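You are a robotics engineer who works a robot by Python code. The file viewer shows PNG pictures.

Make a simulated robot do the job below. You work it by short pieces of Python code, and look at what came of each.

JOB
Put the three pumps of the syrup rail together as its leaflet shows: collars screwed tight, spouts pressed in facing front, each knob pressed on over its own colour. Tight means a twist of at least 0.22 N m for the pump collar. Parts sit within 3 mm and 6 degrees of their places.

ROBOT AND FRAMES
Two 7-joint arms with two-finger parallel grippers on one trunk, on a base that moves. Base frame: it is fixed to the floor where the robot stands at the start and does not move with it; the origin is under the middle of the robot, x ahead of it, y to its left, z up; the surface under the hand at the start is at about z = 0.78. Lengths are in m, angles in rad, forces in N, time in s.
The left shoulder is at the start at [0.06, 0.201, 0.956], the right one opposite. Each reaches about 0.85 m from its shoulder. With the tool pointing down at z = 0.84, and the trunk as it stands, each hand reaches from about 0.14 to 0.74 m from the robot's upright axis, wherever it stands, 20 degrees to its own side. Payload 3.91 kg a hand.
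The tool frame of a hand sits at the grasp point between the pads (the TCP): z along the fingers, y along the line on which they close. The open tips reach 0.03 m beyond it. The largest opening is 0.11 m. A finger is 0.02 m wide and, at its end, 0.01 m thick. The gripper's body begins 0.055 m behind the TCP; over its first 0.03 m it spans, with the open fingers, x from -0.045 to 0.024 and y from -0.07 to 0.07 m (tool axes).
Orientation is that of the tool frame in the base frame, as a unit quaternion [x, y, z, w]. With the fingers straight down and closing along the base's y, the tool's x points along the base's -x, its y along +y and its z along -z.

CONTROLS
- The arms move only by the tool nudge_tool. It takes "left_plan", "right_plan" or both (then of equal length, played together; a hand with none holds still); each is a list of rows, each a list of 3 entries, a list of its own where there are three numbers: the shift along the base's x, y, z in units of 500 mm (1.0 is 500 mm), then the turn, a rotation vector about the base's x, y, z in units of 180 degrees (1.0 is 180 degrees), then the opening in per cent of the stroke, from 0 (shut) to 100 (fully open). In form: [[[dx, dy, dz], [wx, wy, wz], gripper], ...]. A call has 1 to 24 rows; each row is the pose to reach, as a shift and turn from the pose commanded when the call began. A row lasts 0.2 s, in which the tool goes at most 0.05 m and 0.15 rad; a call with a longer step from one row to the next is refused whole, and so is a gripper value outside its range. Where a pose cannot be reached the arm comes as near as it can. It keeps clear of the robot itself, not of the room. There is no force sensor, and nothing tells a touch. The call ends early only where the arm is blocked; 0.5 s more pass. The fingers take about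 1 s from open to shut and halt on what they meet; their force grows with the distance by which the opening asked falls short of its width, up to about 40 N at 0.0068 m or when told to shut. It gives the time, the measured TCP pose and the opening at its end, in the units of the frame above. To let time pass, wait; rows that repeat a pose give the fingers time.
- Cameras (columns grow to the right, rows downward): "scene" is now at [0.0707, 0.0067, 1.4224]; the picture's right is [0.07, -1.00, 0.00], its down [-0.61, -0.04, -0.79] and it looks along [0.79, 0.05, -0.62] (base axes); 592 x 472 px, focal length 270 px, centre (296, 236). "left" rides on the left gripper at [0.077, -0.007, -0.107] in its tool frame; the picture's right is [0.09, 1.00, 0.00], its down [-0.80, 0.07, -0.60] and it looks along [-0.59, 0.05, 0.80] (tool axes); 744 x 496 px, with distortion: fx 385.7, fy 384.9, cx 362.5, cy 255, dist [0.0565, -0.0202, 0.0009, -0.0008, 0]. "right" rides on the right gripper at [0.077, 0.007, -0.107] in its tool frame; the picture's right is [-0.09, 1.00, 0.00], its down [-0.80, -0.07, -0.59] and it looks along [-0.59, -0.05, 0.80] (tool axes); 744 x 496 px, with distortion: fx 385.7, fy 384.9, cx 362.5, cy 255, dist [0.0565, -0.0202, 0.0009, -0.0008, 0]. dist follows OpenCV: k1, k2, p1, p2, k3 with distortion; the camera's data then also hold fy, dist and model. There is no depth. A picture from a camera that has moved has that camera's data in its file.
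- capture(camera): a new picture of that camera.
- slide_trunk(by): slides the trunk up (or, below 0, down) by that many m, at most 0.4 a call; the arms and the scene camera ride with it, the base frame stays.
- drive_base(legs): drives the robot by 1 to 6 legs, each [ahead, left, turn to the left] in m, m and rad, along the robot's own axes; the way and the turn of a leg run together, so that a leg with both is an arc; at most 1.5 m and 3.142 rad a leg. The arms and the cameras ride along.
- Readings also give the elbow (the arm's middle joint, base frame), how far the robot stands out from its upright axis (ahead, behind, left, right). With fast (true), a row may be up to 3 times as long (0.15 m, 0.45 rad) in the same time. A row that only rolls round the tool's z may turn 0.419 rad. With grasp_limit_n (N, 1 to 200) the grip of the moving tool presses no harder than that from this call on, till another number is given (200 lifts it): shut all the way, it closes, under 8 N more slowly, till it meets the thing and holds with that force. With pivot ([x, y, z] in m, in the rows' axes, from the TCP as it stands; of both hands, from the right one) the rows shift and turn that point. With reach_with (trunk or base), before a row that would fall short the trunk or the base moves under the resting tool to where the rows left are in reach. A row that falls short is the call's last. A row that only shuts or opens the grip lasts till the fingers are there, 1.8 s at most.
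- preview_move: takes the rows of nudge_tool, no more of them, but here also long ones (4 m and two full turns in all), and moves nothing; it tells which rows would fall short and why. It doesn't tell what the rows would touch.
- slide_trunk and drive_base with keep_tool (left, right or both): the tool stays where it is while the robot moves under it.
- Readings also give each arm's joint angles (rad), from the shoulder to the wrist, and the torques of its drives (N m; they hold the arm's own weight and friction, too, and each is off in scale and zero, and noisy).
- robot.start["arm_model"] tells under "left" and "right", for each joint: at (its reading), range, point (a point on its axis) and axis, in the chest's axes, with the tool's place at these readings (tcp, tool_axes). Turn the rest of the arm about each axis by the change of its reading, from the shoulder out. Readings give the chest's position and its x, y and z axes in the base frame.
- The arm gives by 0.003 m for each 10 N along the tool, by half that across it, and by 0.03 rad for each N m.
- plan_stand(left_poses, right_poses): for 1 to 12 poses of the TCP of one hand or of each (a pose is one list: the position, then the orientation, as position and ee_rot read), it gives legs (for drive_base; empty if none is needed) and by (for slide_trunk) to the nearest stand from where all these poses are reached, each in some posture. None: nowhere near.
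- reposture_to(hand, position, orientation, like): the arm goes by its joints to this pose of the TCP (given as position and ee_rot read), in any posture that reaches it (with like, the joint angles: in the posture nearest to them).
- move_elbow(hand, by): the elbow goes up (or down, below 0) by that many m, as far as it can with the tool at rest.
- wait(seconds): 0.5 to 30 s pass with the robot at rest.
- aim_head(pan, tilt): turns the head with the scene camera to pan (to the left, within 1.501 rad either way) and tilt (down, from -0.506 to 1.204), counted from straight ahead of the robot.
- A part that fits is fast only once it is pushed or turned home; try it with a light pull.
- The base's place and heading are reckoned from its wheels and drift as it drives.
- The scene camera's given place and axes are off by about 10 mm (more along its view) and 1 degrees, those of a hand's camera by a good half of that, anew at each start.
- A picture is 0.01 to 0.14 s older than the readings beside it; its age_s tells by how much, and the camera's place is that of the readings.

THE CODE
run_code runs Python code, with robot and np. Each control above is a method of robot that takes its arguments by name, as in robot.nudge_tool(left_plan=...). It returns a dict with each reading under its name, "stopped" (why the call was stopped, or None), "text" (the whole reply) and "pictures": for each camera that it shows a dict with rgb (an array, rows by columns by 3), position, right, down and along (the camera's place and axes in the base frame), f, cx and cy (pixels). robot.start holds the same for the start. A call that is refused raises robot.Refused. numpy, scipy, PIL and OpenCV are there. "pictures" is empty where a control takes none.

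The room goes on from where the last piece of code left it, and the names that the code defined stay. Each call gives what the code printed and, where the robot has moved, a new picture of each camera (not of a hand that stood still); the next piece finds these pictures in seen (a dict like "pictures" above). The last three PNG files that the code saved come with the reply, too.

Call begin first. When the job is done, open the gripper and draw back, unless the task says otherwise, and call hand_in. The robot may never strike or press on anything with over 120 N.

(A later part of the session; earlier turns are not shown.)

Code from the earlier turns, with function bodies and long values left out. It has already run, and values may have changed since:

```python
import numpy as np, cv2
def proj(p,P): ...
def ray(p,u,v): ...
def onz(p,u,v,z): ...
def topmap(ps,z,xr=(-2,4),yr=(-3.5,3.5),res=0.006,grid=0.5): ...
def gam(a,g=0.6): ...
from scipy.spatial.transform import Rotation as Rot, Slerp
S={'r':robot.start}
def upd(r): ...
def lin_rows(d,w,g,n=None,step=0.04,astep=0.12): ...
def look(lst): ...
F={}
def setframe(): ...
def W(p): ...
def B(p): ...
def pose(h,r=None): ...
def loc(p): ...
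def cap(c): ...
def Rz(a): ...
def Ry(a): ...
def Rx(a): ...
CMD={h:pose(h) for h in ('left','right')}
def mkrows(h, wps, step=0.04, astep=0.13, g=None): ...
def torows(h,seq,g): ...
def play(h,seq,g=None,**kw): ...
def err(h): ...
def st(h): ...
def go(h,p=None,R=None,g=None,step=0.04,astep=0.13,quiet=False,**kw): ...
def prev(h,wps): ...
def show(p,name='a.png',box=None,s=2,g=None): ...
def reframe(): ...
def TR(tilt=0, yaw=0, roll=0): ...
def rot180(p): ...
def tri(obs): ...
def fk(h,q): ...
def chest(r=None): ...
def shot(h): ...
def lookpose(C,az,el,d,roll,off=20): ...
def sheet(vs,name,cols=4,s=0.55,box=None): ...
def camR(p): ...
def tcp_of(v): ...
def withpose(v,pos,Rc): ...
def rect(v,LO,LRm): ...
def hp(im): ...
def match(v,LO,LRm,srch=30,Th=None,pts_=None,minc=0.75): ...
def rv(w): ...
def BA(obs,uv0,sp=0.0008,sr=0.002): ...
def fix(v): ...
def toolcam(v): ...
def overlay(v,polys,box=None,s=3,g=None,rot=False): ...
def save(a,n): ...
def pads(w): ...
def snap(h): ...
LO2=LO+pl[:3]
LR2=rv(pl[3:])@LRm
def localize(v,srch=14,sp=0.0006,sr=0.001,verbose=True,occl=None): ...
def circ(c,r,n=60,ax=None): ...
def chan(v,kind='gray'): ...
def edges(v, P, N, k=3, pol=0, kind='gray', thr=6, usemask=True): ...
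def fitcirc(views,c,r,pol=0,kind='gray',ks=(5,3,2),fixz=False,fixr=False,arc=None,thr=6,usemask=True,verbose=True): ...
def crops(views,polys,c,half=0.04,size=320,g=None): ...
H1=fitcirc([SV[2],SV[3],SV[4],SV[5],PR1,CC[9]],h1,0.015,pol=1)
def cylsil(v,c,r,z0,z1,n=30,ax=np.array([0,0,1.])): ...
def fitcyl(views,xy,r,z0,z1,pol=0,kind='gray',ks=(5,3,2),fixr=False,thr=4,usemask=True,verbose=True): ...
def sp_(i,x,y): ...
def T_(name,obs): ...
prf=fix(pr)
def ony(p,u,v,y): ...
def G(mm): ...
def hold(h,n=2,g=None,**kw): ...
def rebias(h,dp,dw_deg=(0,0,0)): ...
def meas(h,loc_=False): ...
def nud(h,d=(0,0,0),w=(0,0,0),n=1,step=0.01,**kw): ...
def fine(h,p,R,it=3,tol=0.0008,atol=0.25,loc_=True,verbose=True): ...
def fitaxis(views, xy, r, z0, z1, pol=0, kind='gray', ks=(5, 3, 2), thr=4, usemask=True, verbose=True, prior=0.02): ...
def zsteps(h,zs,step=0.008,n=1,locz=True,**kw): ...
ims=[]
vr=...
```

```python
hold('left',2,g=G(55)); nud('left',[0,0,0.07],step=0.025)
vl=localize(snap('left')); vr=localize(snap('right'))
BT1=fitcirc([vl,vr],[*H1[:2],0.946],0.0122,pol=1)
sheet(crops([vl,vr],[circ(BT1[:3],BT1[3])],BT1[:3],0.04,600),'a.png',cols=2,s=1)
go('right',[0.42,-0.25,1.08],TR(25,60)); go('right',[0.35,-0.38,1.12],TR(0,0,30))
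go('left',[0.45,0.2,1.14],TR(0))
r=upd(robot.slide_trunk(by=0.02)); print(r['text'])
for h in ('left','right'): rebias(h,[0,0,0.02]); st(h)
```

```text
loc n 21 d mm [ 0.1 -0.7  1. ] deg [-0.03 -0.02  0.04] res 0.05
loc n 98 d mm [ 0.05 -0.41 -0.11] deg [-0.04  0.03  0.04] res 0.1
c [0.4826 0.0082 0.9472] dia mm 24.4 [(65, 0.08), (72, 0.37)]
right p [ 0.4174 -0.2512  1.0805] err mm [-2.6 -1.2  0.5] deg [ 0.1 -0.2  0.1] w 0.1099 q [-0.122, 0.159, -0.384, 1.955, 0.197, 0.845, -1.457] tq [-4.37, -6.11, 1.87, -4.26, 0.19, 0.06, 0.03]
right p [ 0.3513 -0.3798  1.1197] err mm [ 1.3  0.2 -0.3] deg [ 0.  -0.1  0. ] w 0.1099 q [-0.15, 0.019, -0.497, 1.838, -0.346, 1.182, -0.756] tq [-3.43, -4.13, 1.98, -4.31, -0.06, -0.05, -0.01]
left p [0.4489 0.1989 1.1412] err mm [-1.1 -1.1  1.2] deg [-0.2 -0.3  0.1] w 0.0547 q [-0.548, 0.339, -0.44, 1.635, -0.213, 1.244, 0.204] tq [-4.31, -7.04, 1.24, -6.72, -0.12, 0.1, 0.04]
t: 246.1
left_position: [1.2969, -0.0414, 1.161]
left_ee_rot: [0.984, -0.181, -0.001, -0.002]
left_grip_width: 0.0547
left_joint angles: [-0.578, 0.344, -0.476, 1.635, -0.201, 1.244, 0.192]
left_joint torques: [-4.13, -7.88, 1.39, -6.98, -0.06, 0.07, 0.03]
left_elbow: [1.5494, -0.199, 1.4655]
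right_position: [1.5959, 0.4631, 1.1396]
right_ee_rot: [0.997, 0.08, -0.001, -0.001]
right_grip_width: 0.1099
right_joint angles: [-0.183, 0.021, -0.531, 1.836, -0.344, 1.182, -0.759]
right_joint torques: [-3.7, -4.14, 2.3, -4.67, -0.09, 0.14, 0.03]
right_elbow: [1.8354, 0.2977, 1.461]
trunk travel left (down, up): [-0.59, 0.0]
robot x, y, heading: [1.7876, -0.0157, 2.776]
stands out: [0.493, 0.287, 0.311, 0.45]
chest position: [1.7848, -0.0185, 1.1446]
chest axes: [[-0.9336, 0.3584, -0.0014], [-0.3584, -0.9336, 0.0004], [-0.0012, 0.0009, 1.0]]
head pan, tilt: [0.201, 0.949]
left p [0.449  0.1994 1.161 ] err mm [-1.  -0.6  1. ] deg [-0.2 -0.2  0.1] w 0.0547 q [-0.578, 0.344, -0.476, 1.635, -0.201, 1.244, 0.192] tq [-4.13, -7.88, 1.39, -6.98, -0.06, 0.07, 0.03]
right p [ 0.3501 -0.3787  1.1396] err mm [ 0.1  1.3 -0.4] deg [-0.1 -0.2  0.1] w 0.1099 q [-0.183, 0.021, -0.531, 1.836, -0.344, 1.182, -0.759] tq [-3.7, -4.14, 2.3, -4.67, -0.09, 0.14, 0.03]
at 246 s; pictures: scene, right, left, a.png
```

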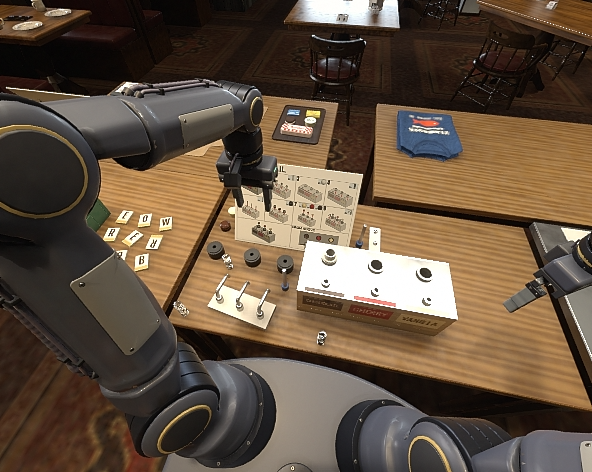

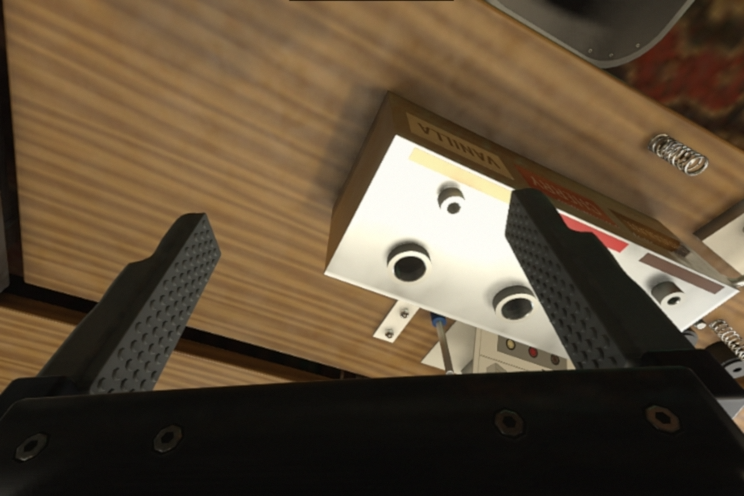

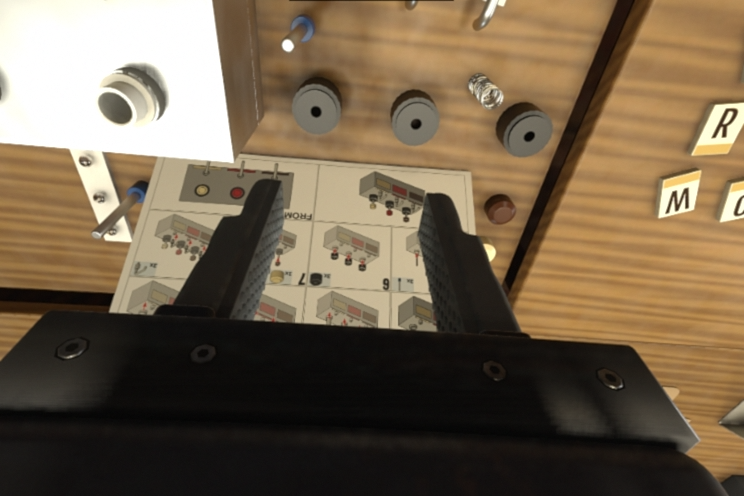

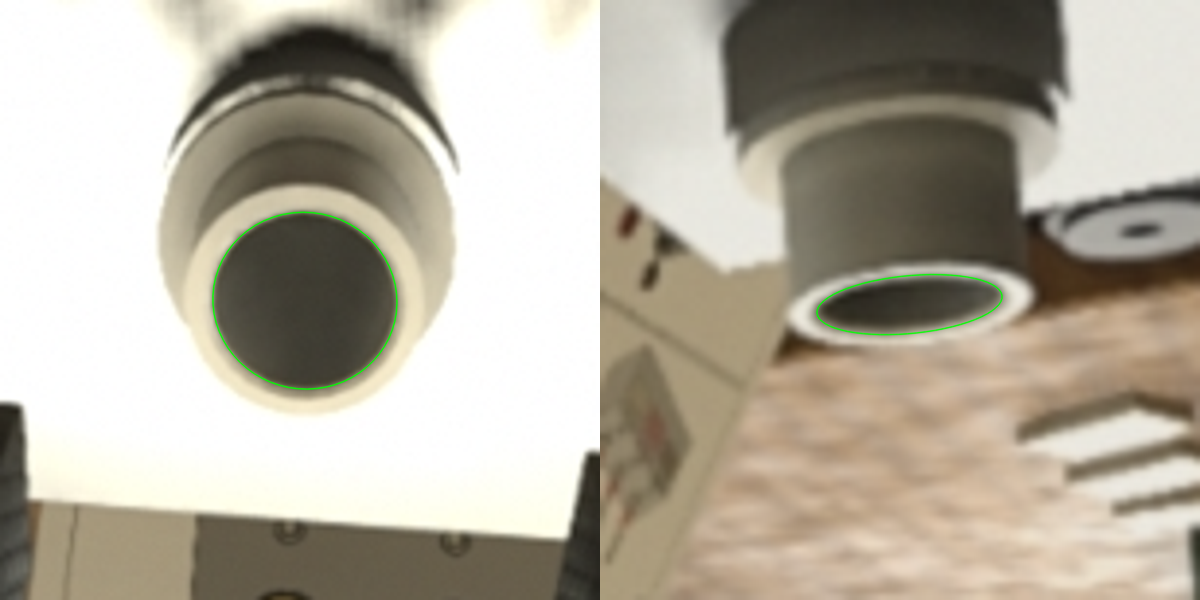

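```python
def basepose():
    x,y,h=S['r']['robot x, y, heading']; R=F['R'].T@Rot.from_euler('z',h).as_matrix(); return W([x,y,0]),R
def drive(legs):
    p0,R0=basepose(); r=upd(robot.drive_base(legs=legs)); p1,R1=basepose()
    for h in CMD:
        p,R=CMD[h]; CMD[h]=(p1+R1@R0.T@(p-p0),R1@R0.T@R)
    print('base',p1.round(4),round(np.degrees(np.arctan2(R1[1,0],R1[0,0])),2),'chest z',r['chest position'][2])
def reloc(hs=('left',),srch=40):
    A=[];Bs=[];ya=[]
    for h in hs:
        v=snap(h); q=localize(v,srch=srch,sp=0.02,sr=0.02); 
        if q.get('n',0)<15: continue
        q=localize(q,sp=0.003,sr=0.004)
        A.append(v['tp']); Bs.append(q['tp']); ya.append(Rot.from_matrix(q['tR']@v['tR'].T).as_rotvec()[2])
    Rc=rv([0,0,np.mean(ya)]); tc=np.mean(Bs,0)-Rc@np.mean(A,0); print('dz',tc[2]); tc[2]=0
    F['R']=F['R']@Rc.T; F['o']=F['o']-F['R']@tc
    for h in CMD: CMD[h]=(Rc@CMD[h][0]+tc,Rc@CMD[h][1])
    p1,R1=basepose(); print('reloc yaw',np.degrees(np.mean(ya)).round(2),'base',p1.round(4),round(np.degrees(np.arctan2(R1[1,0],R1[0,0])),2))
drive([[0.06,0.06,0]]); reloc()
upd(robot.aim_head(pan=0,tilt=1.2))
```

```text
base [0.0591 0.0671 0.    ] -0.0 chest z 1.1442
loc n 79 d mm [-0.6  -1.48  0.71] deg [-0.03  0.02 -0.05] res 0.08
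loc n 79 d mm [-0.03 -0.04 -0.03] deg [ 0.01 -0.01 -0.  ] res 0.06
dz 0.0006814642315384756
reloc yaw -0.05 base [0.0583 0.066  0.    ] -0.05
at 249 s; pictures: scene, right, left
```

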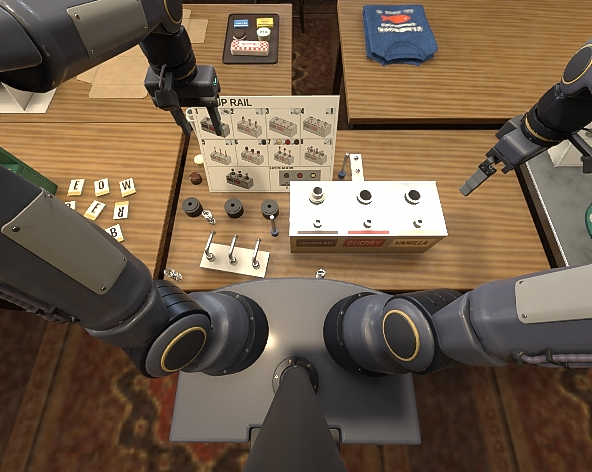

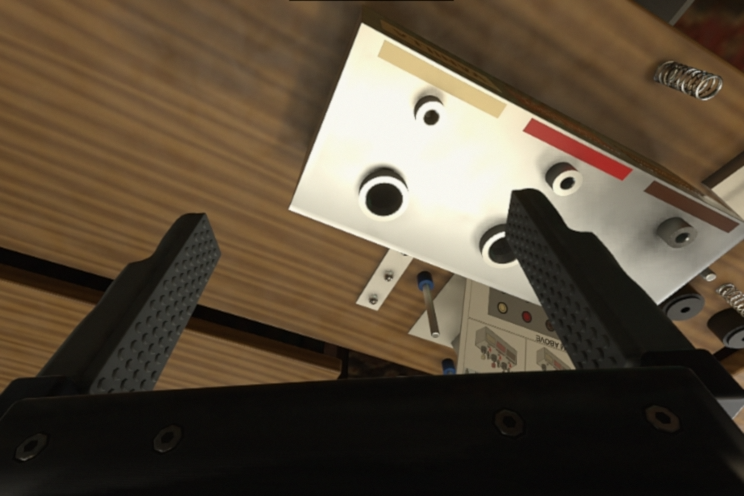

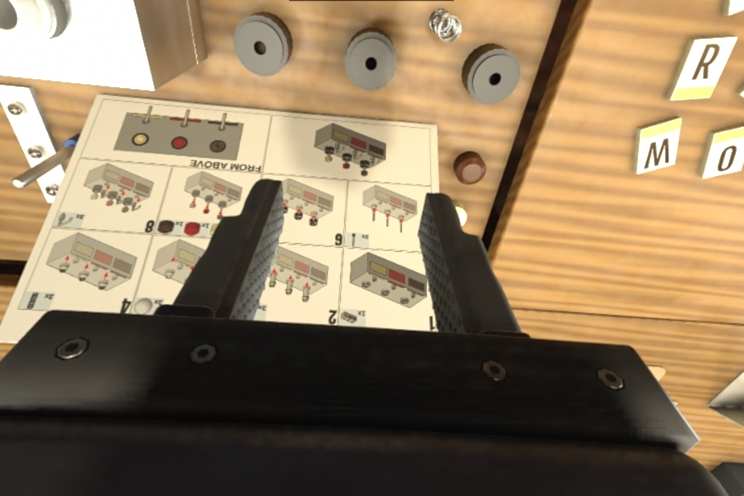

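```python
go('right',[0.36,-0.42,1.1],TR(0,0,80))
go('right',[0.335,-0.41,0.96],TR(48,92,0))
pr2=snap('right'); show(rot180(pr2),'a.png',s=2.2,g=0.7,box=(0,110,744,496))
print(tri([(pr2,100,100),(prf,100,100)])[0] if 0 else '')
T_('spout bend',[sp_(0,82,47),sp_(1,1088,113),sp_(2,512,470),sp_(6,238,560)])
```

```text
right p [ 0.3628 -0.4266  1.0983] err mm [ 2.8 -6.6 -1.7] deg [ 0.3 -0.1  0.4] w 0.1099 q [0.096, 0.091, -0.682, 1.782, -0.216, 1.054, -2.086] tq [-3.66, -5.44, 1.34, -4.28, -0.05, -0.12, 0.01]
right p [ 0.3371 -0.4154  0.9594] err mm [ 2.1 -5.4 -0.6] deg [ 0.4 -0.2 -0. ] w 0.1099 q [0.791, 0.714, -0.464, 1.452, 0.438, 1.543, -2.957] tq [-3.62, -13.54, -0.27, -2.83, 0.06, 1.14, -0.04]

spout bend [0.3196 0.1822 0.8229] [[1.4, -2.0], [-2.6, 5.4], [-0.9, -1.5], [-2.0, -2.3]]
at 253 s; pictures: scene, right, a.png
```

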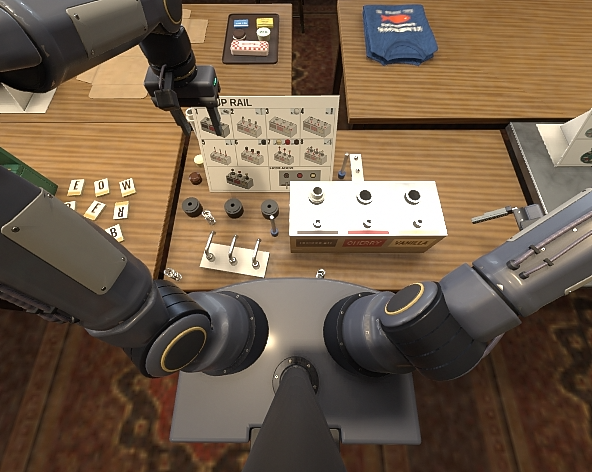

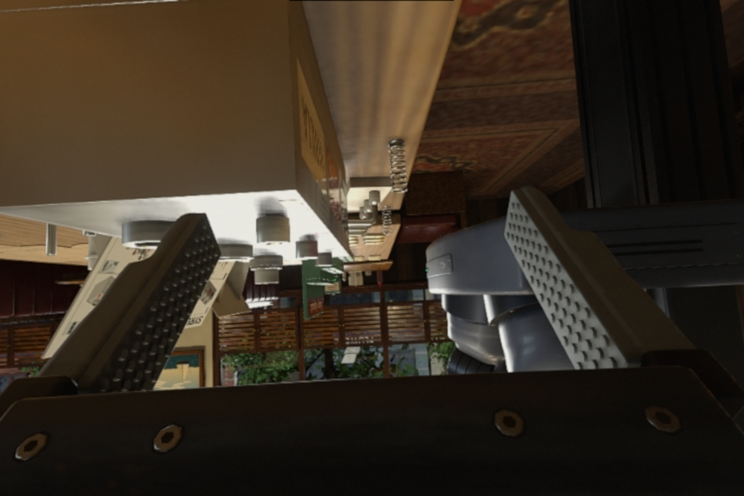

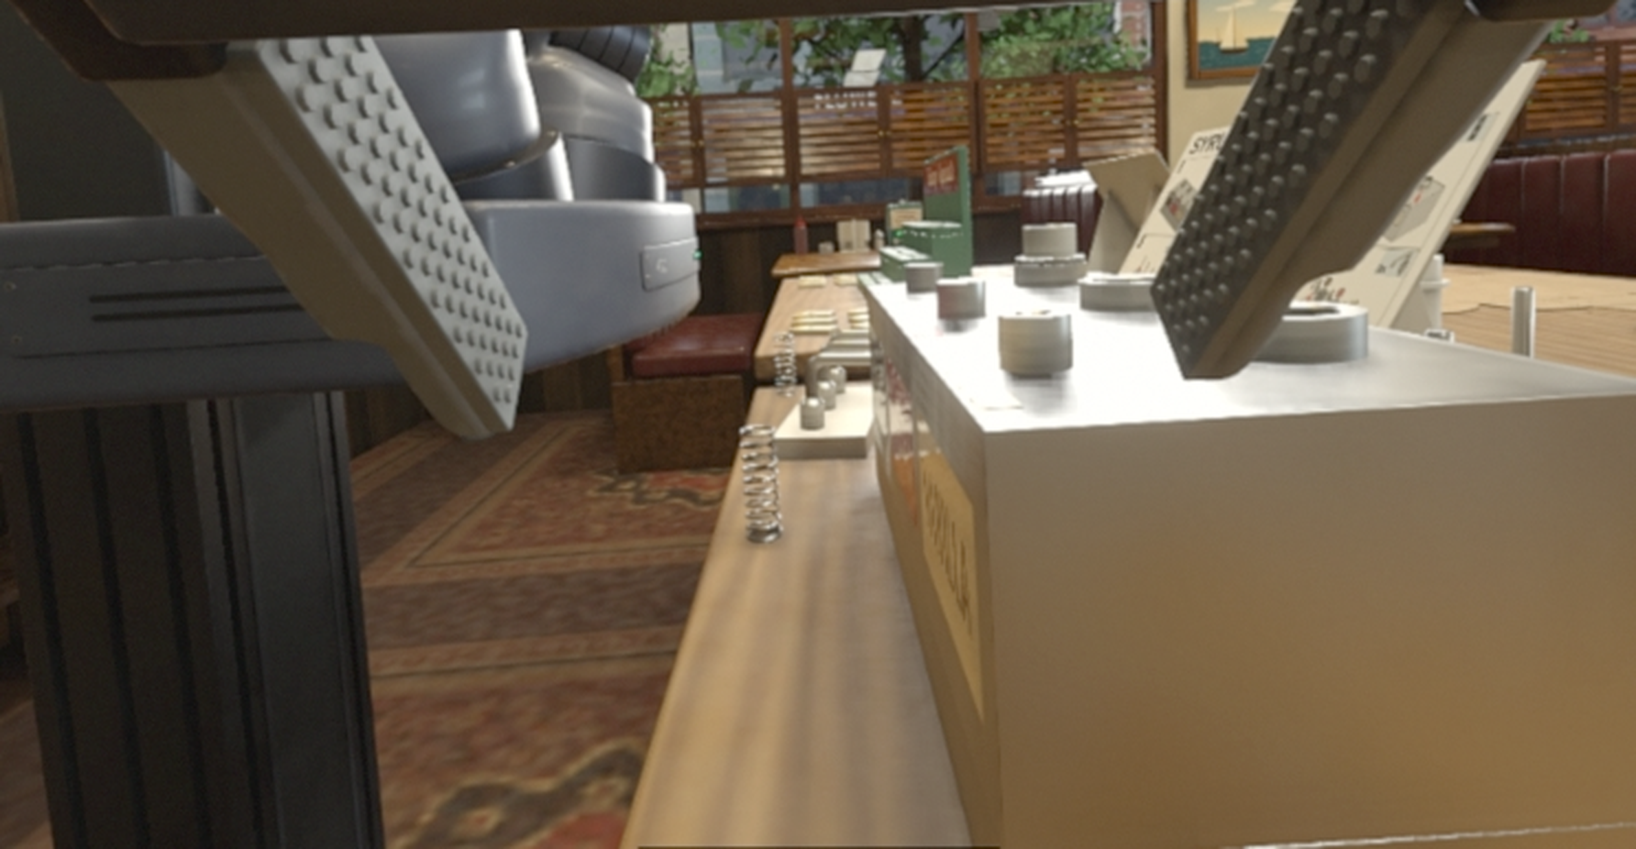

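```python
print(ony(pr2,427,270,0.066))
st('left')
go('right',[0.335,-0.43,1.05],TR(30,88,0))
drive([[0.065,0,0]]); reloc()
def resync(h):
    p,R,v=meas(h,True); print('resync',h,((p-CMD[h][0])*1000).round(1)); CMD[h]=(p,R)
resync('left'); resync('right')
go('right',[0.36,-0.42,1.0],TR(42,88,0))
pr2=snap('right'); show(rot180(pr2),'a.png',s=2.2,g=0.7,box=(0,110,744,496))
```

```text
[0.2454 0.066  0.9412]
left p [0.5079 0.2573 1.1617] err mm [-0.7 -8.3  1.7] deg [-0.1 -0.1  0.2] w 0.0547 q [-0.578, 0.342, -0.478, 1.635, -0.201, 1.244, 0.192] tq [-3.89, -6.78, 1.49, -6.89, -0.03, 0.04, 0.03]
right p [ 0.3375 -0.4355  1.0484] err mm [ 2.5 -5.5 -1.6] deg [ 0.3 -0.1  0.1] w 0.1099 q [0.658, 0.374, -0.483, 1.569, 0.269, 1.4, -2.737] tq [-2.82, -10.5, 0.37, -3.85, 0.19, 0.75, -0.07]
base [0.1276 0.064  0.    ] 0.0 chest z 1.1445
loc n 129 d mm [-0.03  0.8   0.84] deg [-0.07 -0.05  0.06] res 0.06
loc n 128 d mm [ 0.03 -0.04  0.03] deg [0.01 0.01 0.01] res 0.05
dz 0.0008658677328834408
reloc yaw 0.07 base [0.1278 0.0643 0.    ] 0.07
resync left [-3.5 -5.3  1.2]
resync right [-1.5 -4.9 -0.8]
right p [ 0.3603 -0.4188  0.9992] err mm [ 0.3  1.2 -0.8] deg [0.2 0.1 0.3] w 0.1099 q [0.826, 0.504, -0.466, 1.611, 0.349, 1.457, -2.93] tq [-2.65, -11.78, -0.2, -2.96, 0.13, 1.01, 0.03]
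at 257 s; pictures: scene, right, left, a.png
```

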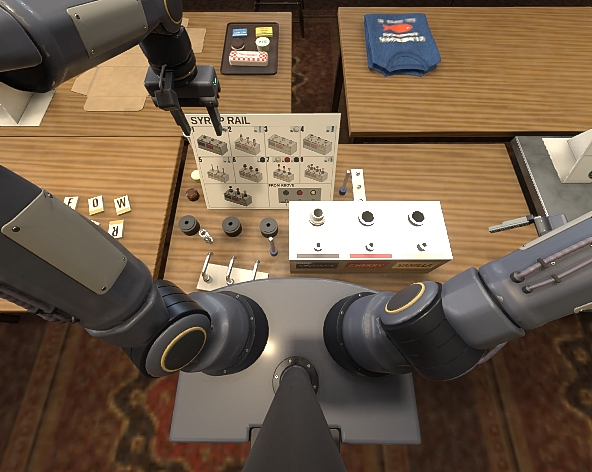

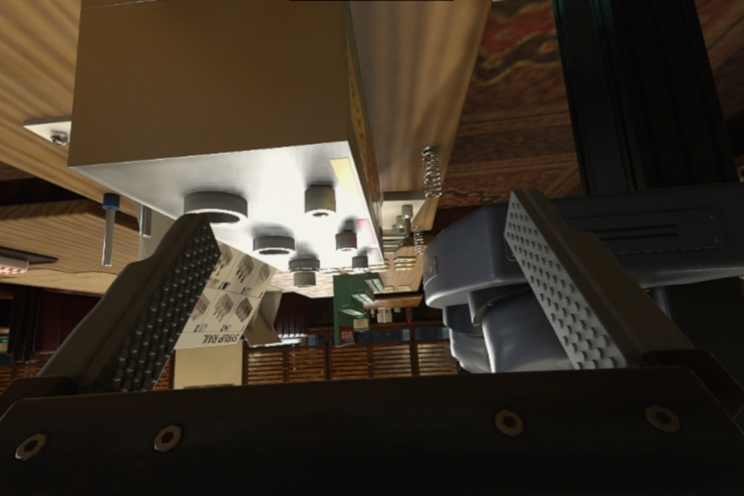

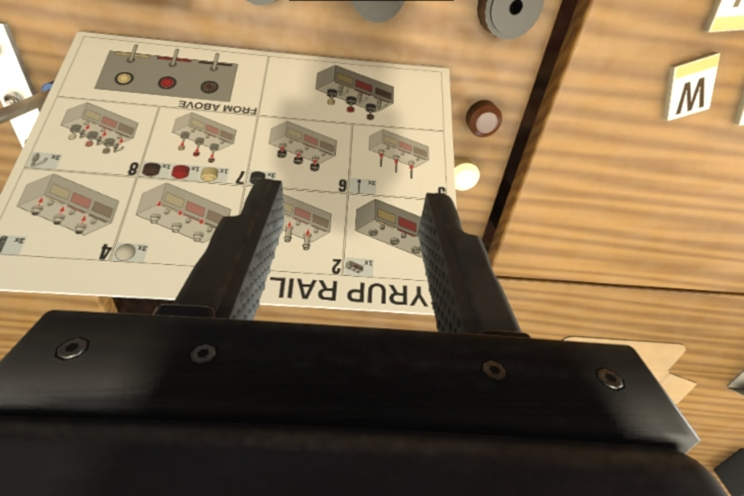

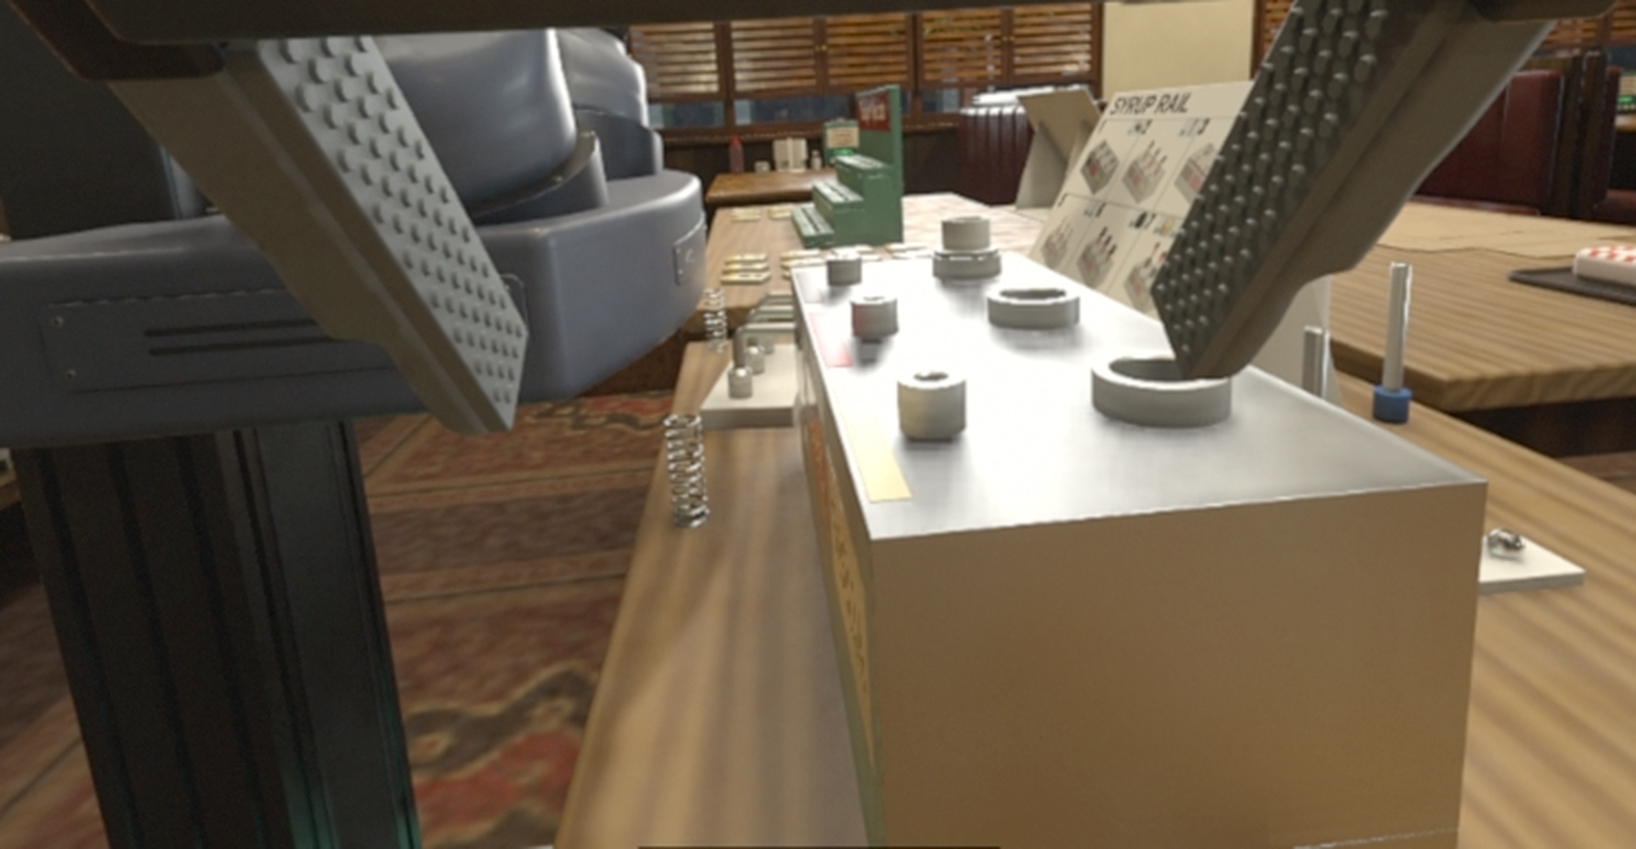

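```python
go('right',[0.40,-0.42,1.08],TR(35,80,0))
prev('right',[([0.6,-0.32,1.06],TR(45,75)),([0.76,-0.24,1.03],TR(55,75))])
hold('left',1,g=100)
go('left',[0.68,0.36,1.14],TR(0,0,-60))
prev('left',[([0.78,0.42,1.10],TR(0,0,-90)),([0.80,0.30,1.10],TR(0,0,-90)),([0.79,0.16,1.10],TR(0,0,-90)),([0.79,0.16,1.10],TR(0,0,-150))])
```

```text
right p [ 0.3982 -0.4205  1.0775] err mm [-1.8 -0.5 -2.5] deg [-0.  -0.1 -0.1] w 0.1099 q [0.684, 0.297, -0.473, 1.6, 0.33, 1.475, -2.632] tq [-2.4, -9.97, 0.56, -3.94, 0.28, 0.83, -0.04]
every row is in reach
left p [0.679  0.3602 1.1405] err mm [-1.   0.2  0.5] deg [-0.  -0.1 -0.1] w 0.1097 q [-0.115, 0.593, -0.274, 1.185, -0.199, 1.344, -1.121] tq [-5.76, -12.38, 1.05, -7.33, -0.03, -0.07, 0.03]
every row is in reach
at 261 s; pictures: scene, right, left
```

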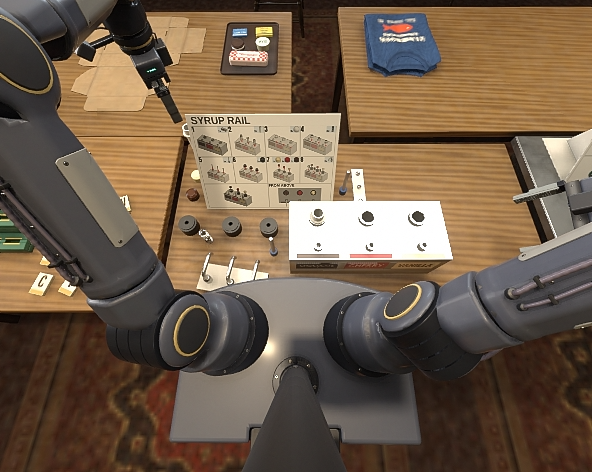

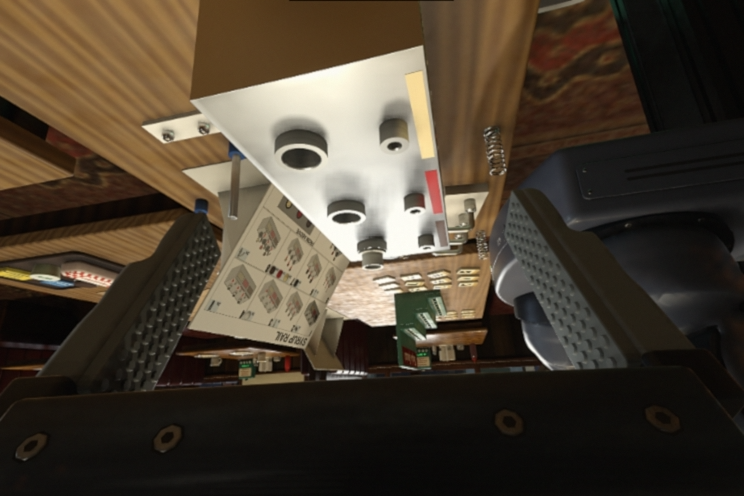

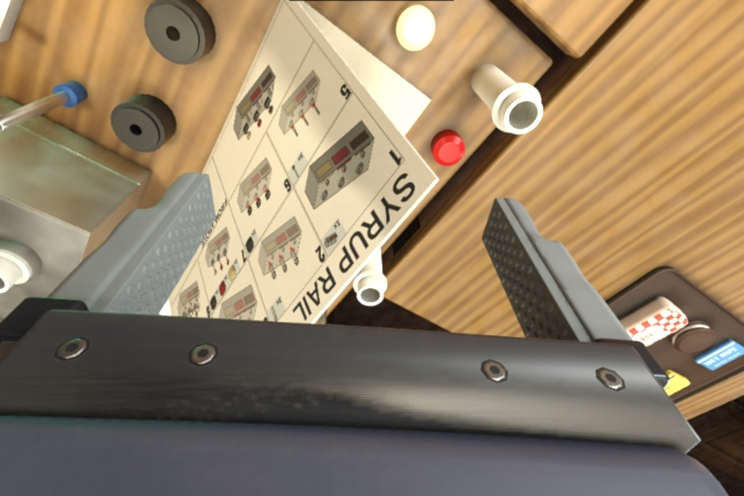

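```python
FV=[localize(snap('left'))]
go('right',[0.6,-0.32,1.06],TR(45,75)); go('right',[0.76,-0.24,1.03],TR(55,75))
for p,R in [([0.77,0.44,1.10],TR(0,0,-90)),([0.80,0.30,1.10],TR(0,0,-90)),([0.79,0.16,1.10],TR(0,0,-90)),([0.79,0.16,1.10],TR(0,0,-150))]:
    go('left',p,R); FV.append(localize(snap('left')))
FR=localize(snap('right'))
sheet(FV[1:],'a.png',cols=2,s=1.1,box=(0,0,744,345)); show(rot180(FR),'b.png',s=2.2,g=0.7,box=(0,110,744,496))
```

```text
loc n 102 d mm [0.32 0.66 0.26] deg [-0.06  0.01  0.01] res 0.07
right p [ 0.6003 -0.3206  1.0594] err mm [ 0.3 -0.6 -0.6] deg [ 0.   0.4 -0.1] w 0.1099 q [0.445, 0.578, -0.305, 1.393, 0.611, 1.377, -2.232] tq [-6.26, -13.19, 1.48, -3.75, 0.46, 0.52, -0.03]
right p [ 0.7607 -0.2402  1.0283] err mm [ 0.7 -0.2 -1.7] deg [0.1 0.1 0.4] w 0.1099 q [0.37, 1.005, -0.169, 0.855, 0.777, 1.424, -1.998] tq [-8.25, -16.35, 1.92, -4.36, 0.61, 0.44, -0.03]
left p [0.7697 0.4392 1.0997] err mm [-0.3 -0.8 -0.3] deg [-0.2  0.3  0.1] w 0.1097 q [0.145, 0.981, -0.154, 0.518, -0.211, 1.571, -1.801] tq [-5.99, -17.17, 0.58, -6.63, -0.09, -0.12, -0.03]
few 4
left p [0.8011 0.2977 1.0978] err mm [ 1.1 -2.3 -2.2] deg [-0.2  0.3  0.1] w 0.1097 q [-0.07, 1.103, -0.145, 0.442, -0.218, 1.604, -1.571] tq [-6.72, -18.49, 0.67, -7.21, -0.02, 0.02, -0.03]
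few 7
left p [0.791  0.1594 1.1009] err mm [ 1.  -0.6  0.9] deg [-0.1  0.3  0.2] w 0.1097 q [-0.281, 1.161, -0.133, 0.473, -0.218, 1.592, -1.339] tq [-7.23, -18.24, 1.04, -6.99, 0.06, -0.09, 0.0]
loc n 12 d mm [0.32 1.39 0.2 ] deg [-0.03  0.01  0.01] res 0.16
left p [0.789  0.1577 1.1004] err mm [-1.  -2.3  0.4] deg [ 0.1  0.2 -0.1] w 0.1097 q [-0.255, 1.152, -0.009, 0.489, -0.33, 1.59, -2.36] tq [-6.61, -18.17, 1.17, -7.01, -0.08, 0.03, -0.03]
few 0
few 0
at 272 s; pictures: scene, right, left, a.png, b.png
```

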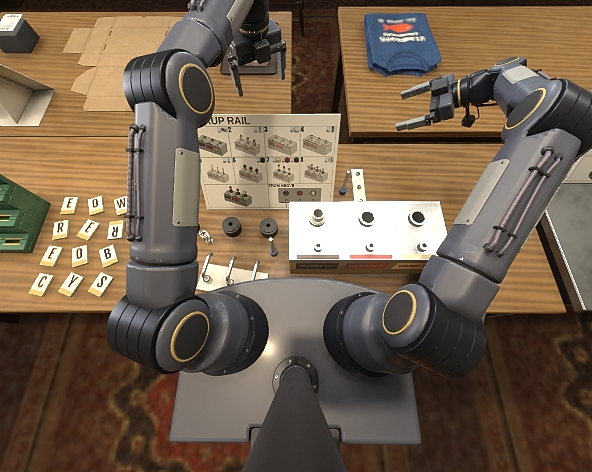

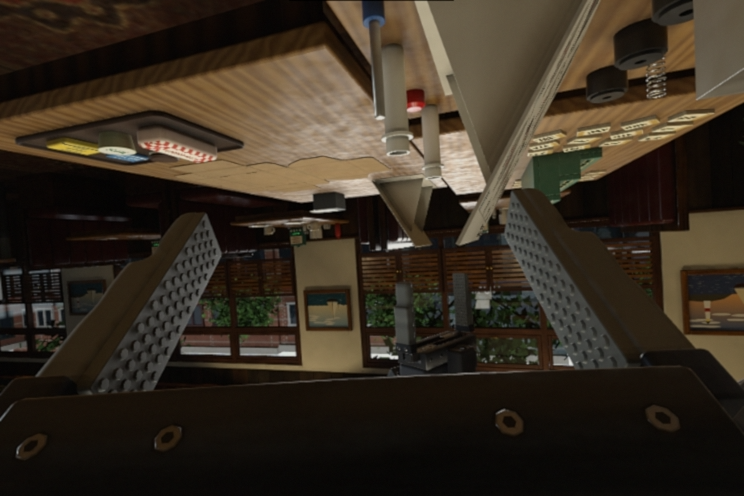

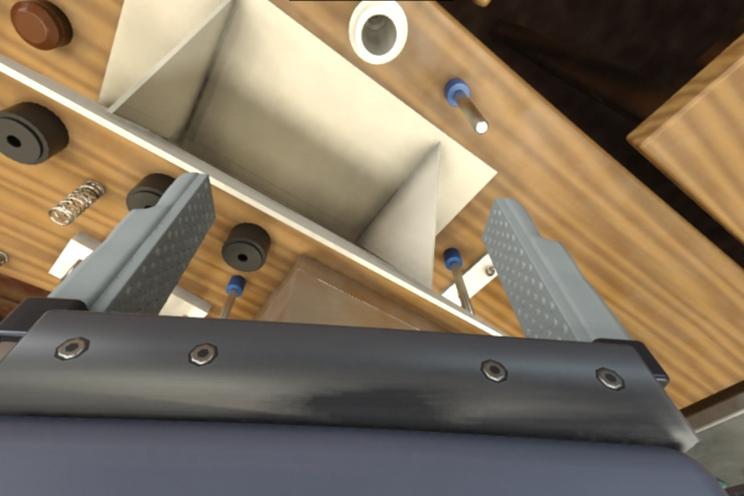

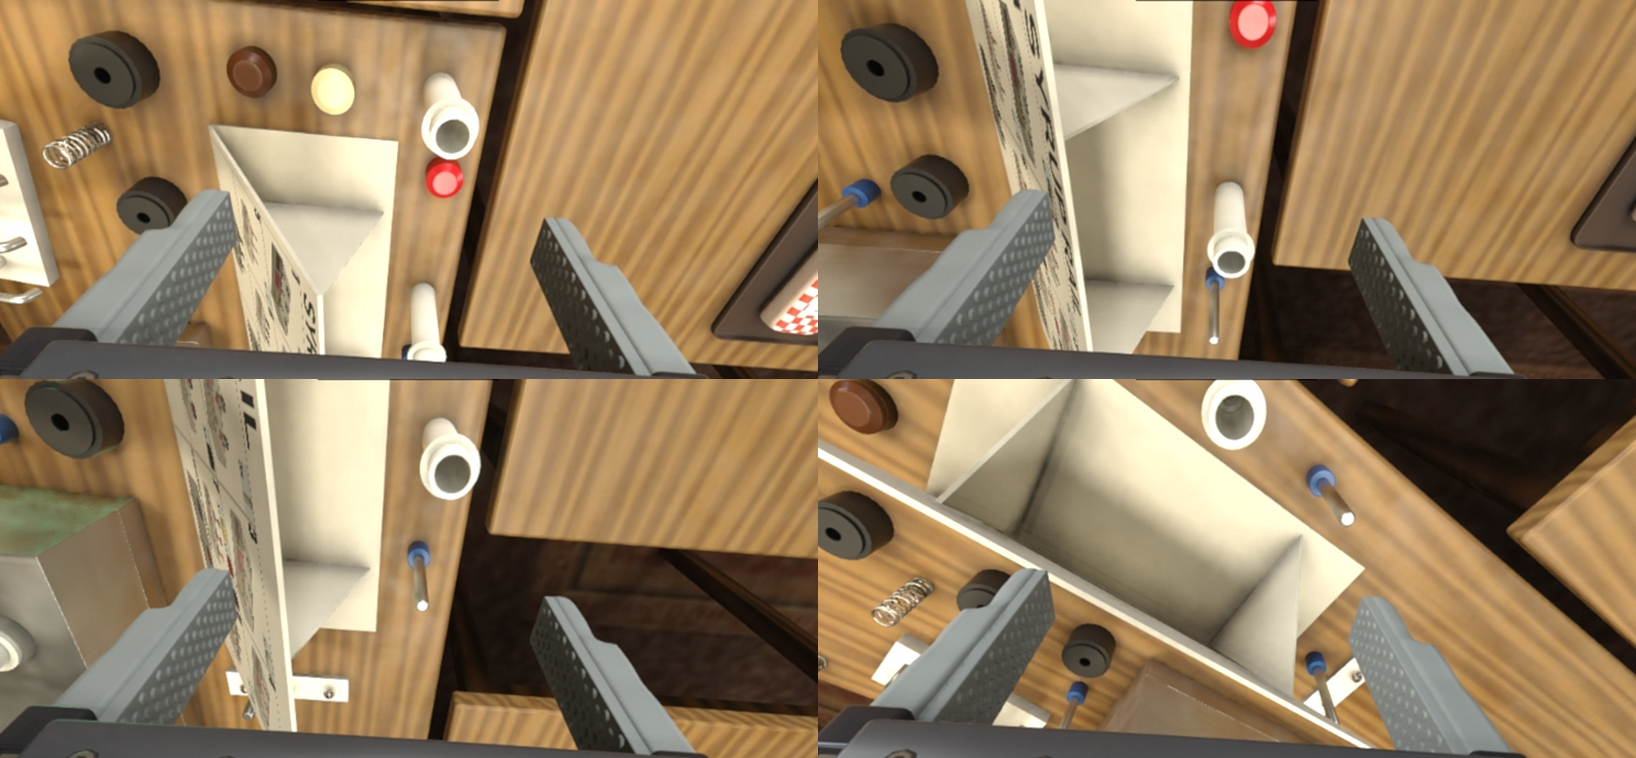

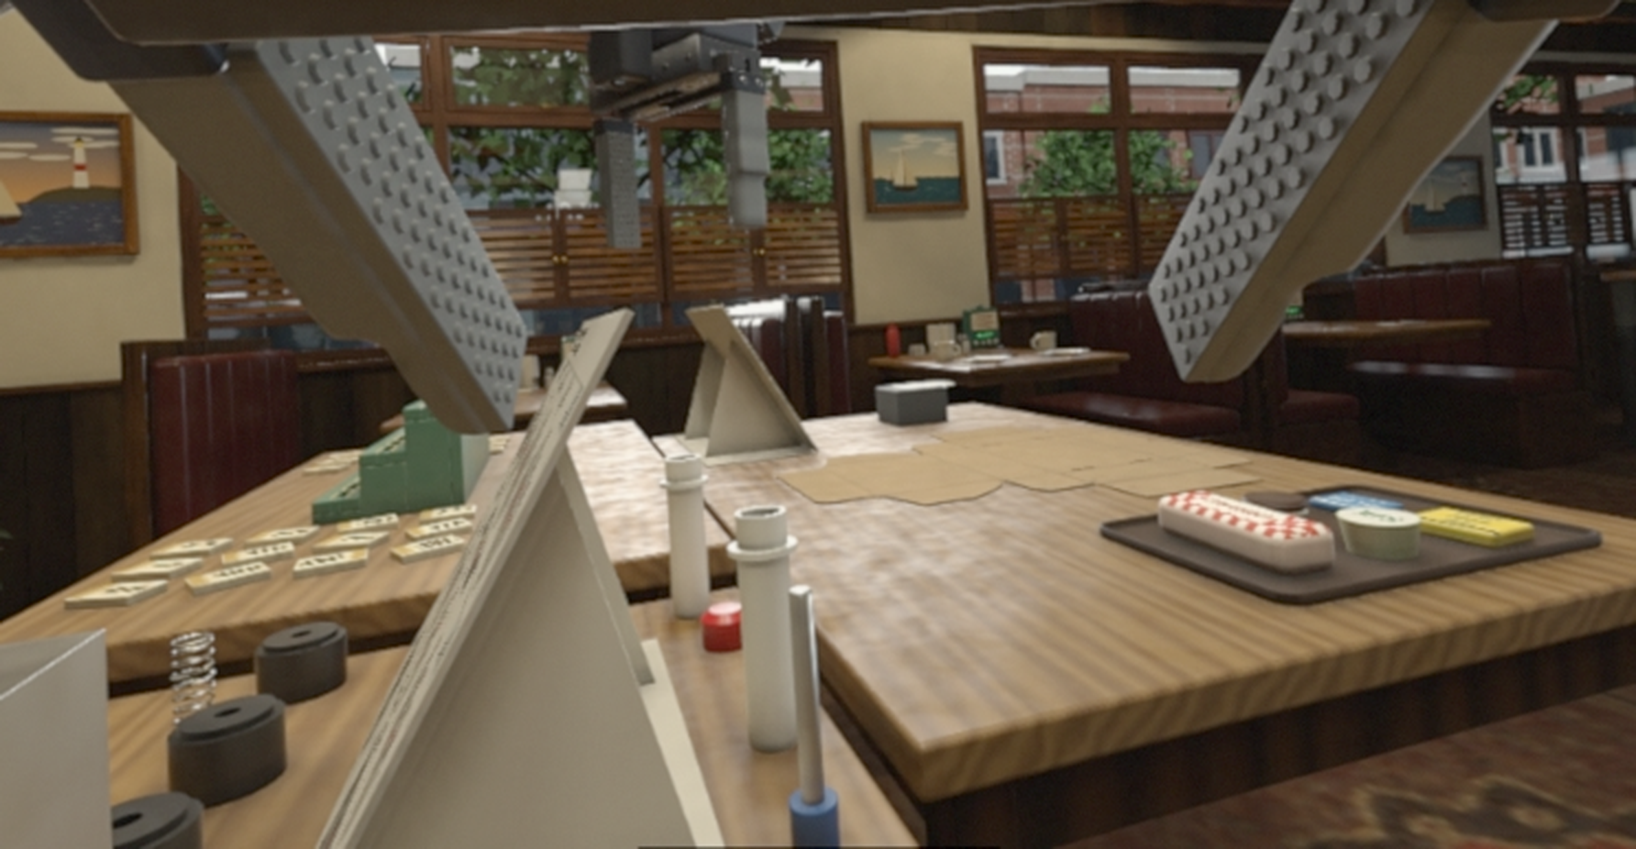

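```python
def fp(i,x,y):
    j=i-1; return (FV[i],(x-818*(j%2))/1.1,(y-379*(j//2))/1.1)
def fr(x,y): return (FR,743-x/2.2,495-(y/2.2+110))
b3=T_('barrel3',[fp(1,452,136),(FV[0],522,114),fr(681,457)])
b2=T_('barrel2',[fp(2,1232,261),fp(3,452,471),fp(4,1234,416),(FV[0],370,295),fr(761,511)])
B2=fitcirc(FV,b2,0.0122,pol=1); B3=fitcirc(FV,b3,0.0122,pol=1)
pc=T_('piston C',[fp(2,1213,339),fp(3,422,604),fp(4,1347,517),fr(799,589)])
kr=T_('red',[fp(1,444,182),fp(2,1252,23),(FV[0],451,151)])
kc=T_('cream',[fp(1,333,91),(FV[0],416,31),sp_(7,1566,510)])
kb=T_('brown',[fp(1,249,74),fp(4,860,410),sp_(7,1475,498)])
T_('leaf top left',[fp(1,322,293),(FV[0],438,181)])
print(LO2,LR2,LO2+0.3*LR2[:,1])
print('leaf top right', T_('x',[fr(632,312),fp(3,296,730)]) if 0 else ony(*fr(632,312),-0.055))
print('base plate',onz(*fp(1,398,141),0.765),onz(*fp(3,376,630),0.765),'gusset',onz(*fp(1,383,212),0.765),onz(*fp(3,370,568),0.765))
print('table far corner',onz(*fp(1,503,27),0.762))
```

```text
barrel3 [0.8122 0.4203 0.8973] [[0.7, -0.7], [-0.8, 0.4], [0.1, 0.1]]
barrel2 [0.8295 0.1689 0.8975] [[0.4, -0.2], [0.4, 2.7], [-2.1, -0.5], [0.1, -0.1], [0.3, -0.2]]
c [0.8292 0.1686 0.898 ] dia mm 24.09 [(72, 0.18), (72, 1.0), (72, 0.18), (48, 1.57)]
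c [0.8113 0.4208 0.9019] dia mm 23.84 [(72, 0.07), (72, 0.09)]
piston C [0.8234 0.0576 0.8828] [[1.2, -0.1], [-0.1, 1.3], [-2.0, 0.5], [0.1, -0.2]]
red [0.8287 0.3379 0.7902] [[1.1, 0.5], [0.3, -3.4], [-2.0, 0.9]]
cream [0.7131 0.414  0.7832] [[1.5, -0.1], [-0.4, -2.4], [-0.4, 1.9]]
brown [0.636  0.4189 0.7796] [[0.9, 0.6], [-0.9, 0.1], [-0.6, -0.1]]
leaf top left [0.7371 0.3673 1.0246] [[0.8, 1.3], [-0.1, -1.5]]
[0.5849 0.3682 0.7639] [[ 0.0087  0.5003 -0.8658]
 [-0.9999 -0.0013 -0.0108]
 [-0.0065  0.8658  0.5002]] [0.735  0.3678 1.0237]
leaf top right [ 0.7427 -0.055   1.0232]
base plate [0.7763 0.3677 0.765 ] [ 0.7842 -0.0479  0.765 ] gusset [0.7665 0.2842 0.765 ] [0.7725 0.0337 0.765 ]
table far corner [0.8603 0.476  0.762 ]
at 272 s; pictures: none, as the robot has not moved
```

```python
go('left',[0.66,0.18,1.13],TR(0,0,-80))
drive([[0.025,0,0]]); reloc(); resync('left'); resync('right')
hold('left',1,g=G(60))
prev('left',[([0.78,0.17,1.10],TR(0,0,-150)),([0.829,0.169,1.08],TR(0,0,-175)),([0.829,0.169,1.0],TR(0,0,-175)),([0.829,0.169,0.912],TR(0,0,-175))])
```

```text
left p [0.6592 0.1783 1.131 ] err mm [-0.8 -1.7  1. ] deg [-0.2 -0.   0.1] w 0.1097 q [-0.468, 0.66, -0.271, 1.318, -0.182, 1.269, -1.091] tq [-4.84, -11.97, 1.54, -7.0, -0.05, 0.07, -0.03]
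base [0.1496 0.0652 0.    ] 0.19 chest z 1.145
loc n 97 d mm [ 0.89  1.71 -0.15] deg [0.03 0.03 0.1 ] res 0.1
loc n 97 d mm [ 0.02  0.   -0.01] deg [-0.  0.  0.] res 0.09
dz -0.0001558844072095944
reloc yaw 0.1 base [0.1507 0.066  0.    ] 0.29
resync left [ 2.1 -5.  -1. ]
resync right [ 3.4 -3.1 -1.6]
every row is in reach
at 278 s; pictures: scene, right, left
```

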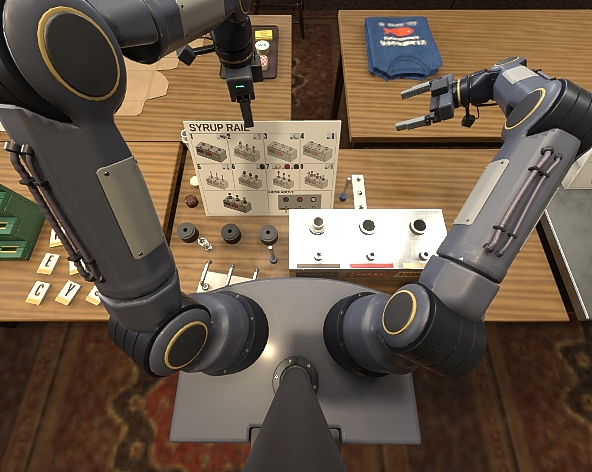

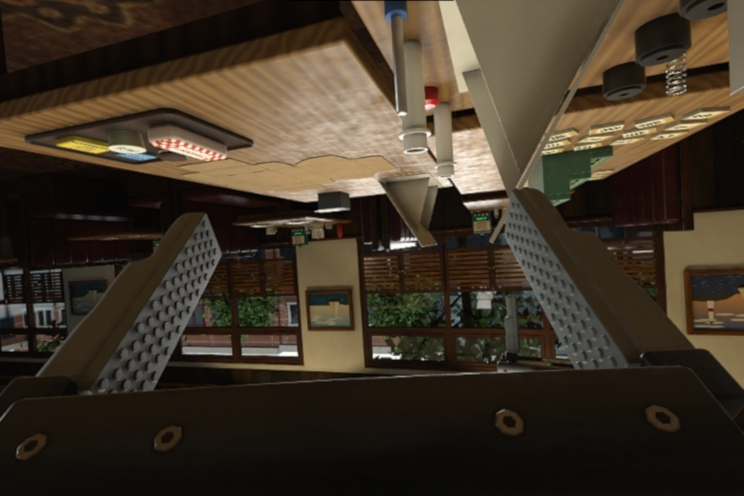

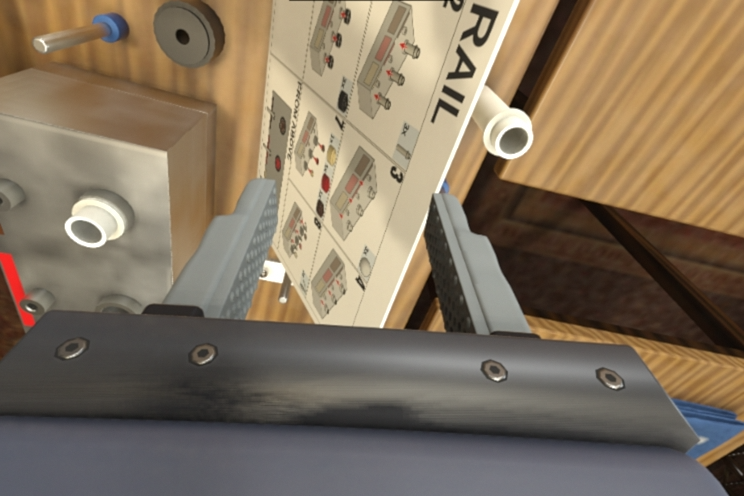

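```python
go('right',[0.75,-0.24,1.03],TR(57,78))
go('left',[0.78,0.17,1.10],TR(0,0,-150)); go('left',[0.829,0.169,1.08],TR(0,0,-175),step=0.025)
go('left',[0.829,0.169,1.0],TR(0,0,-175),step=0.02)
va=snap('left'); fitcirc([va],B2[:3],0.0122,pol=1,fixz=True,usemask=False)
FR=snap('right'); show(rot180(FR),'b.png',s=3,g=0.6,box=(150,110,600,420))
```

```text
right p [ 0.7461 -0.2391  1.031 ] err mm [-3.9  0.9  1. ] deg [-0.1 -0.1  0.2] w 0.1099 q [0.405, 0.918, -0.148, 1.033, 0.768, 1.422, -2.114] tq [-8.14, -16.13, 2.14, -4.4, 0.52, 0.62, 0.02]
left p [0.7813 0.1713 1.1001] err mm [1.3 1.3 0.1] deg [-0.   0.4  0. ] w 0.0596 q [-0.246, 0.979, 0.01, 0.813, -0.347, 1.449, -2.307] tq [-6.81, -17.29, 1.84, -6.49, -0.07, -0.12, 0.01]
left p [0.8309 0.17   1.0782] err mm [ 1.9  1.  -1.8] deg [-0.3  0.2 -0.1] w 0.0596 q [-0.208, 1.237, 0.075, 0.361, -0.405, 1.625, -2.829] tq [-7.4, -19.21, 1.18, -6.54, 0.03, -0.13, 0.02]
left p [0.8307 0.1687 0.9995] err mm [ 1.7 -0.3 -0.5] deg [-0.3  0.3  0.1] w 0.0596 q [-0.161, 1.276, 0.07, 0.531, -0.41, 1.417, -2.793] tq [-7.23, -19.29, 1.65, -6.4, -0.05, -0.12, 0.05]
c [0.8288 0.1698 0.898 ] dia mm 24.35 [(72, 0.09)]
at 283 s; pictures: scene, right, left, b.png
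```

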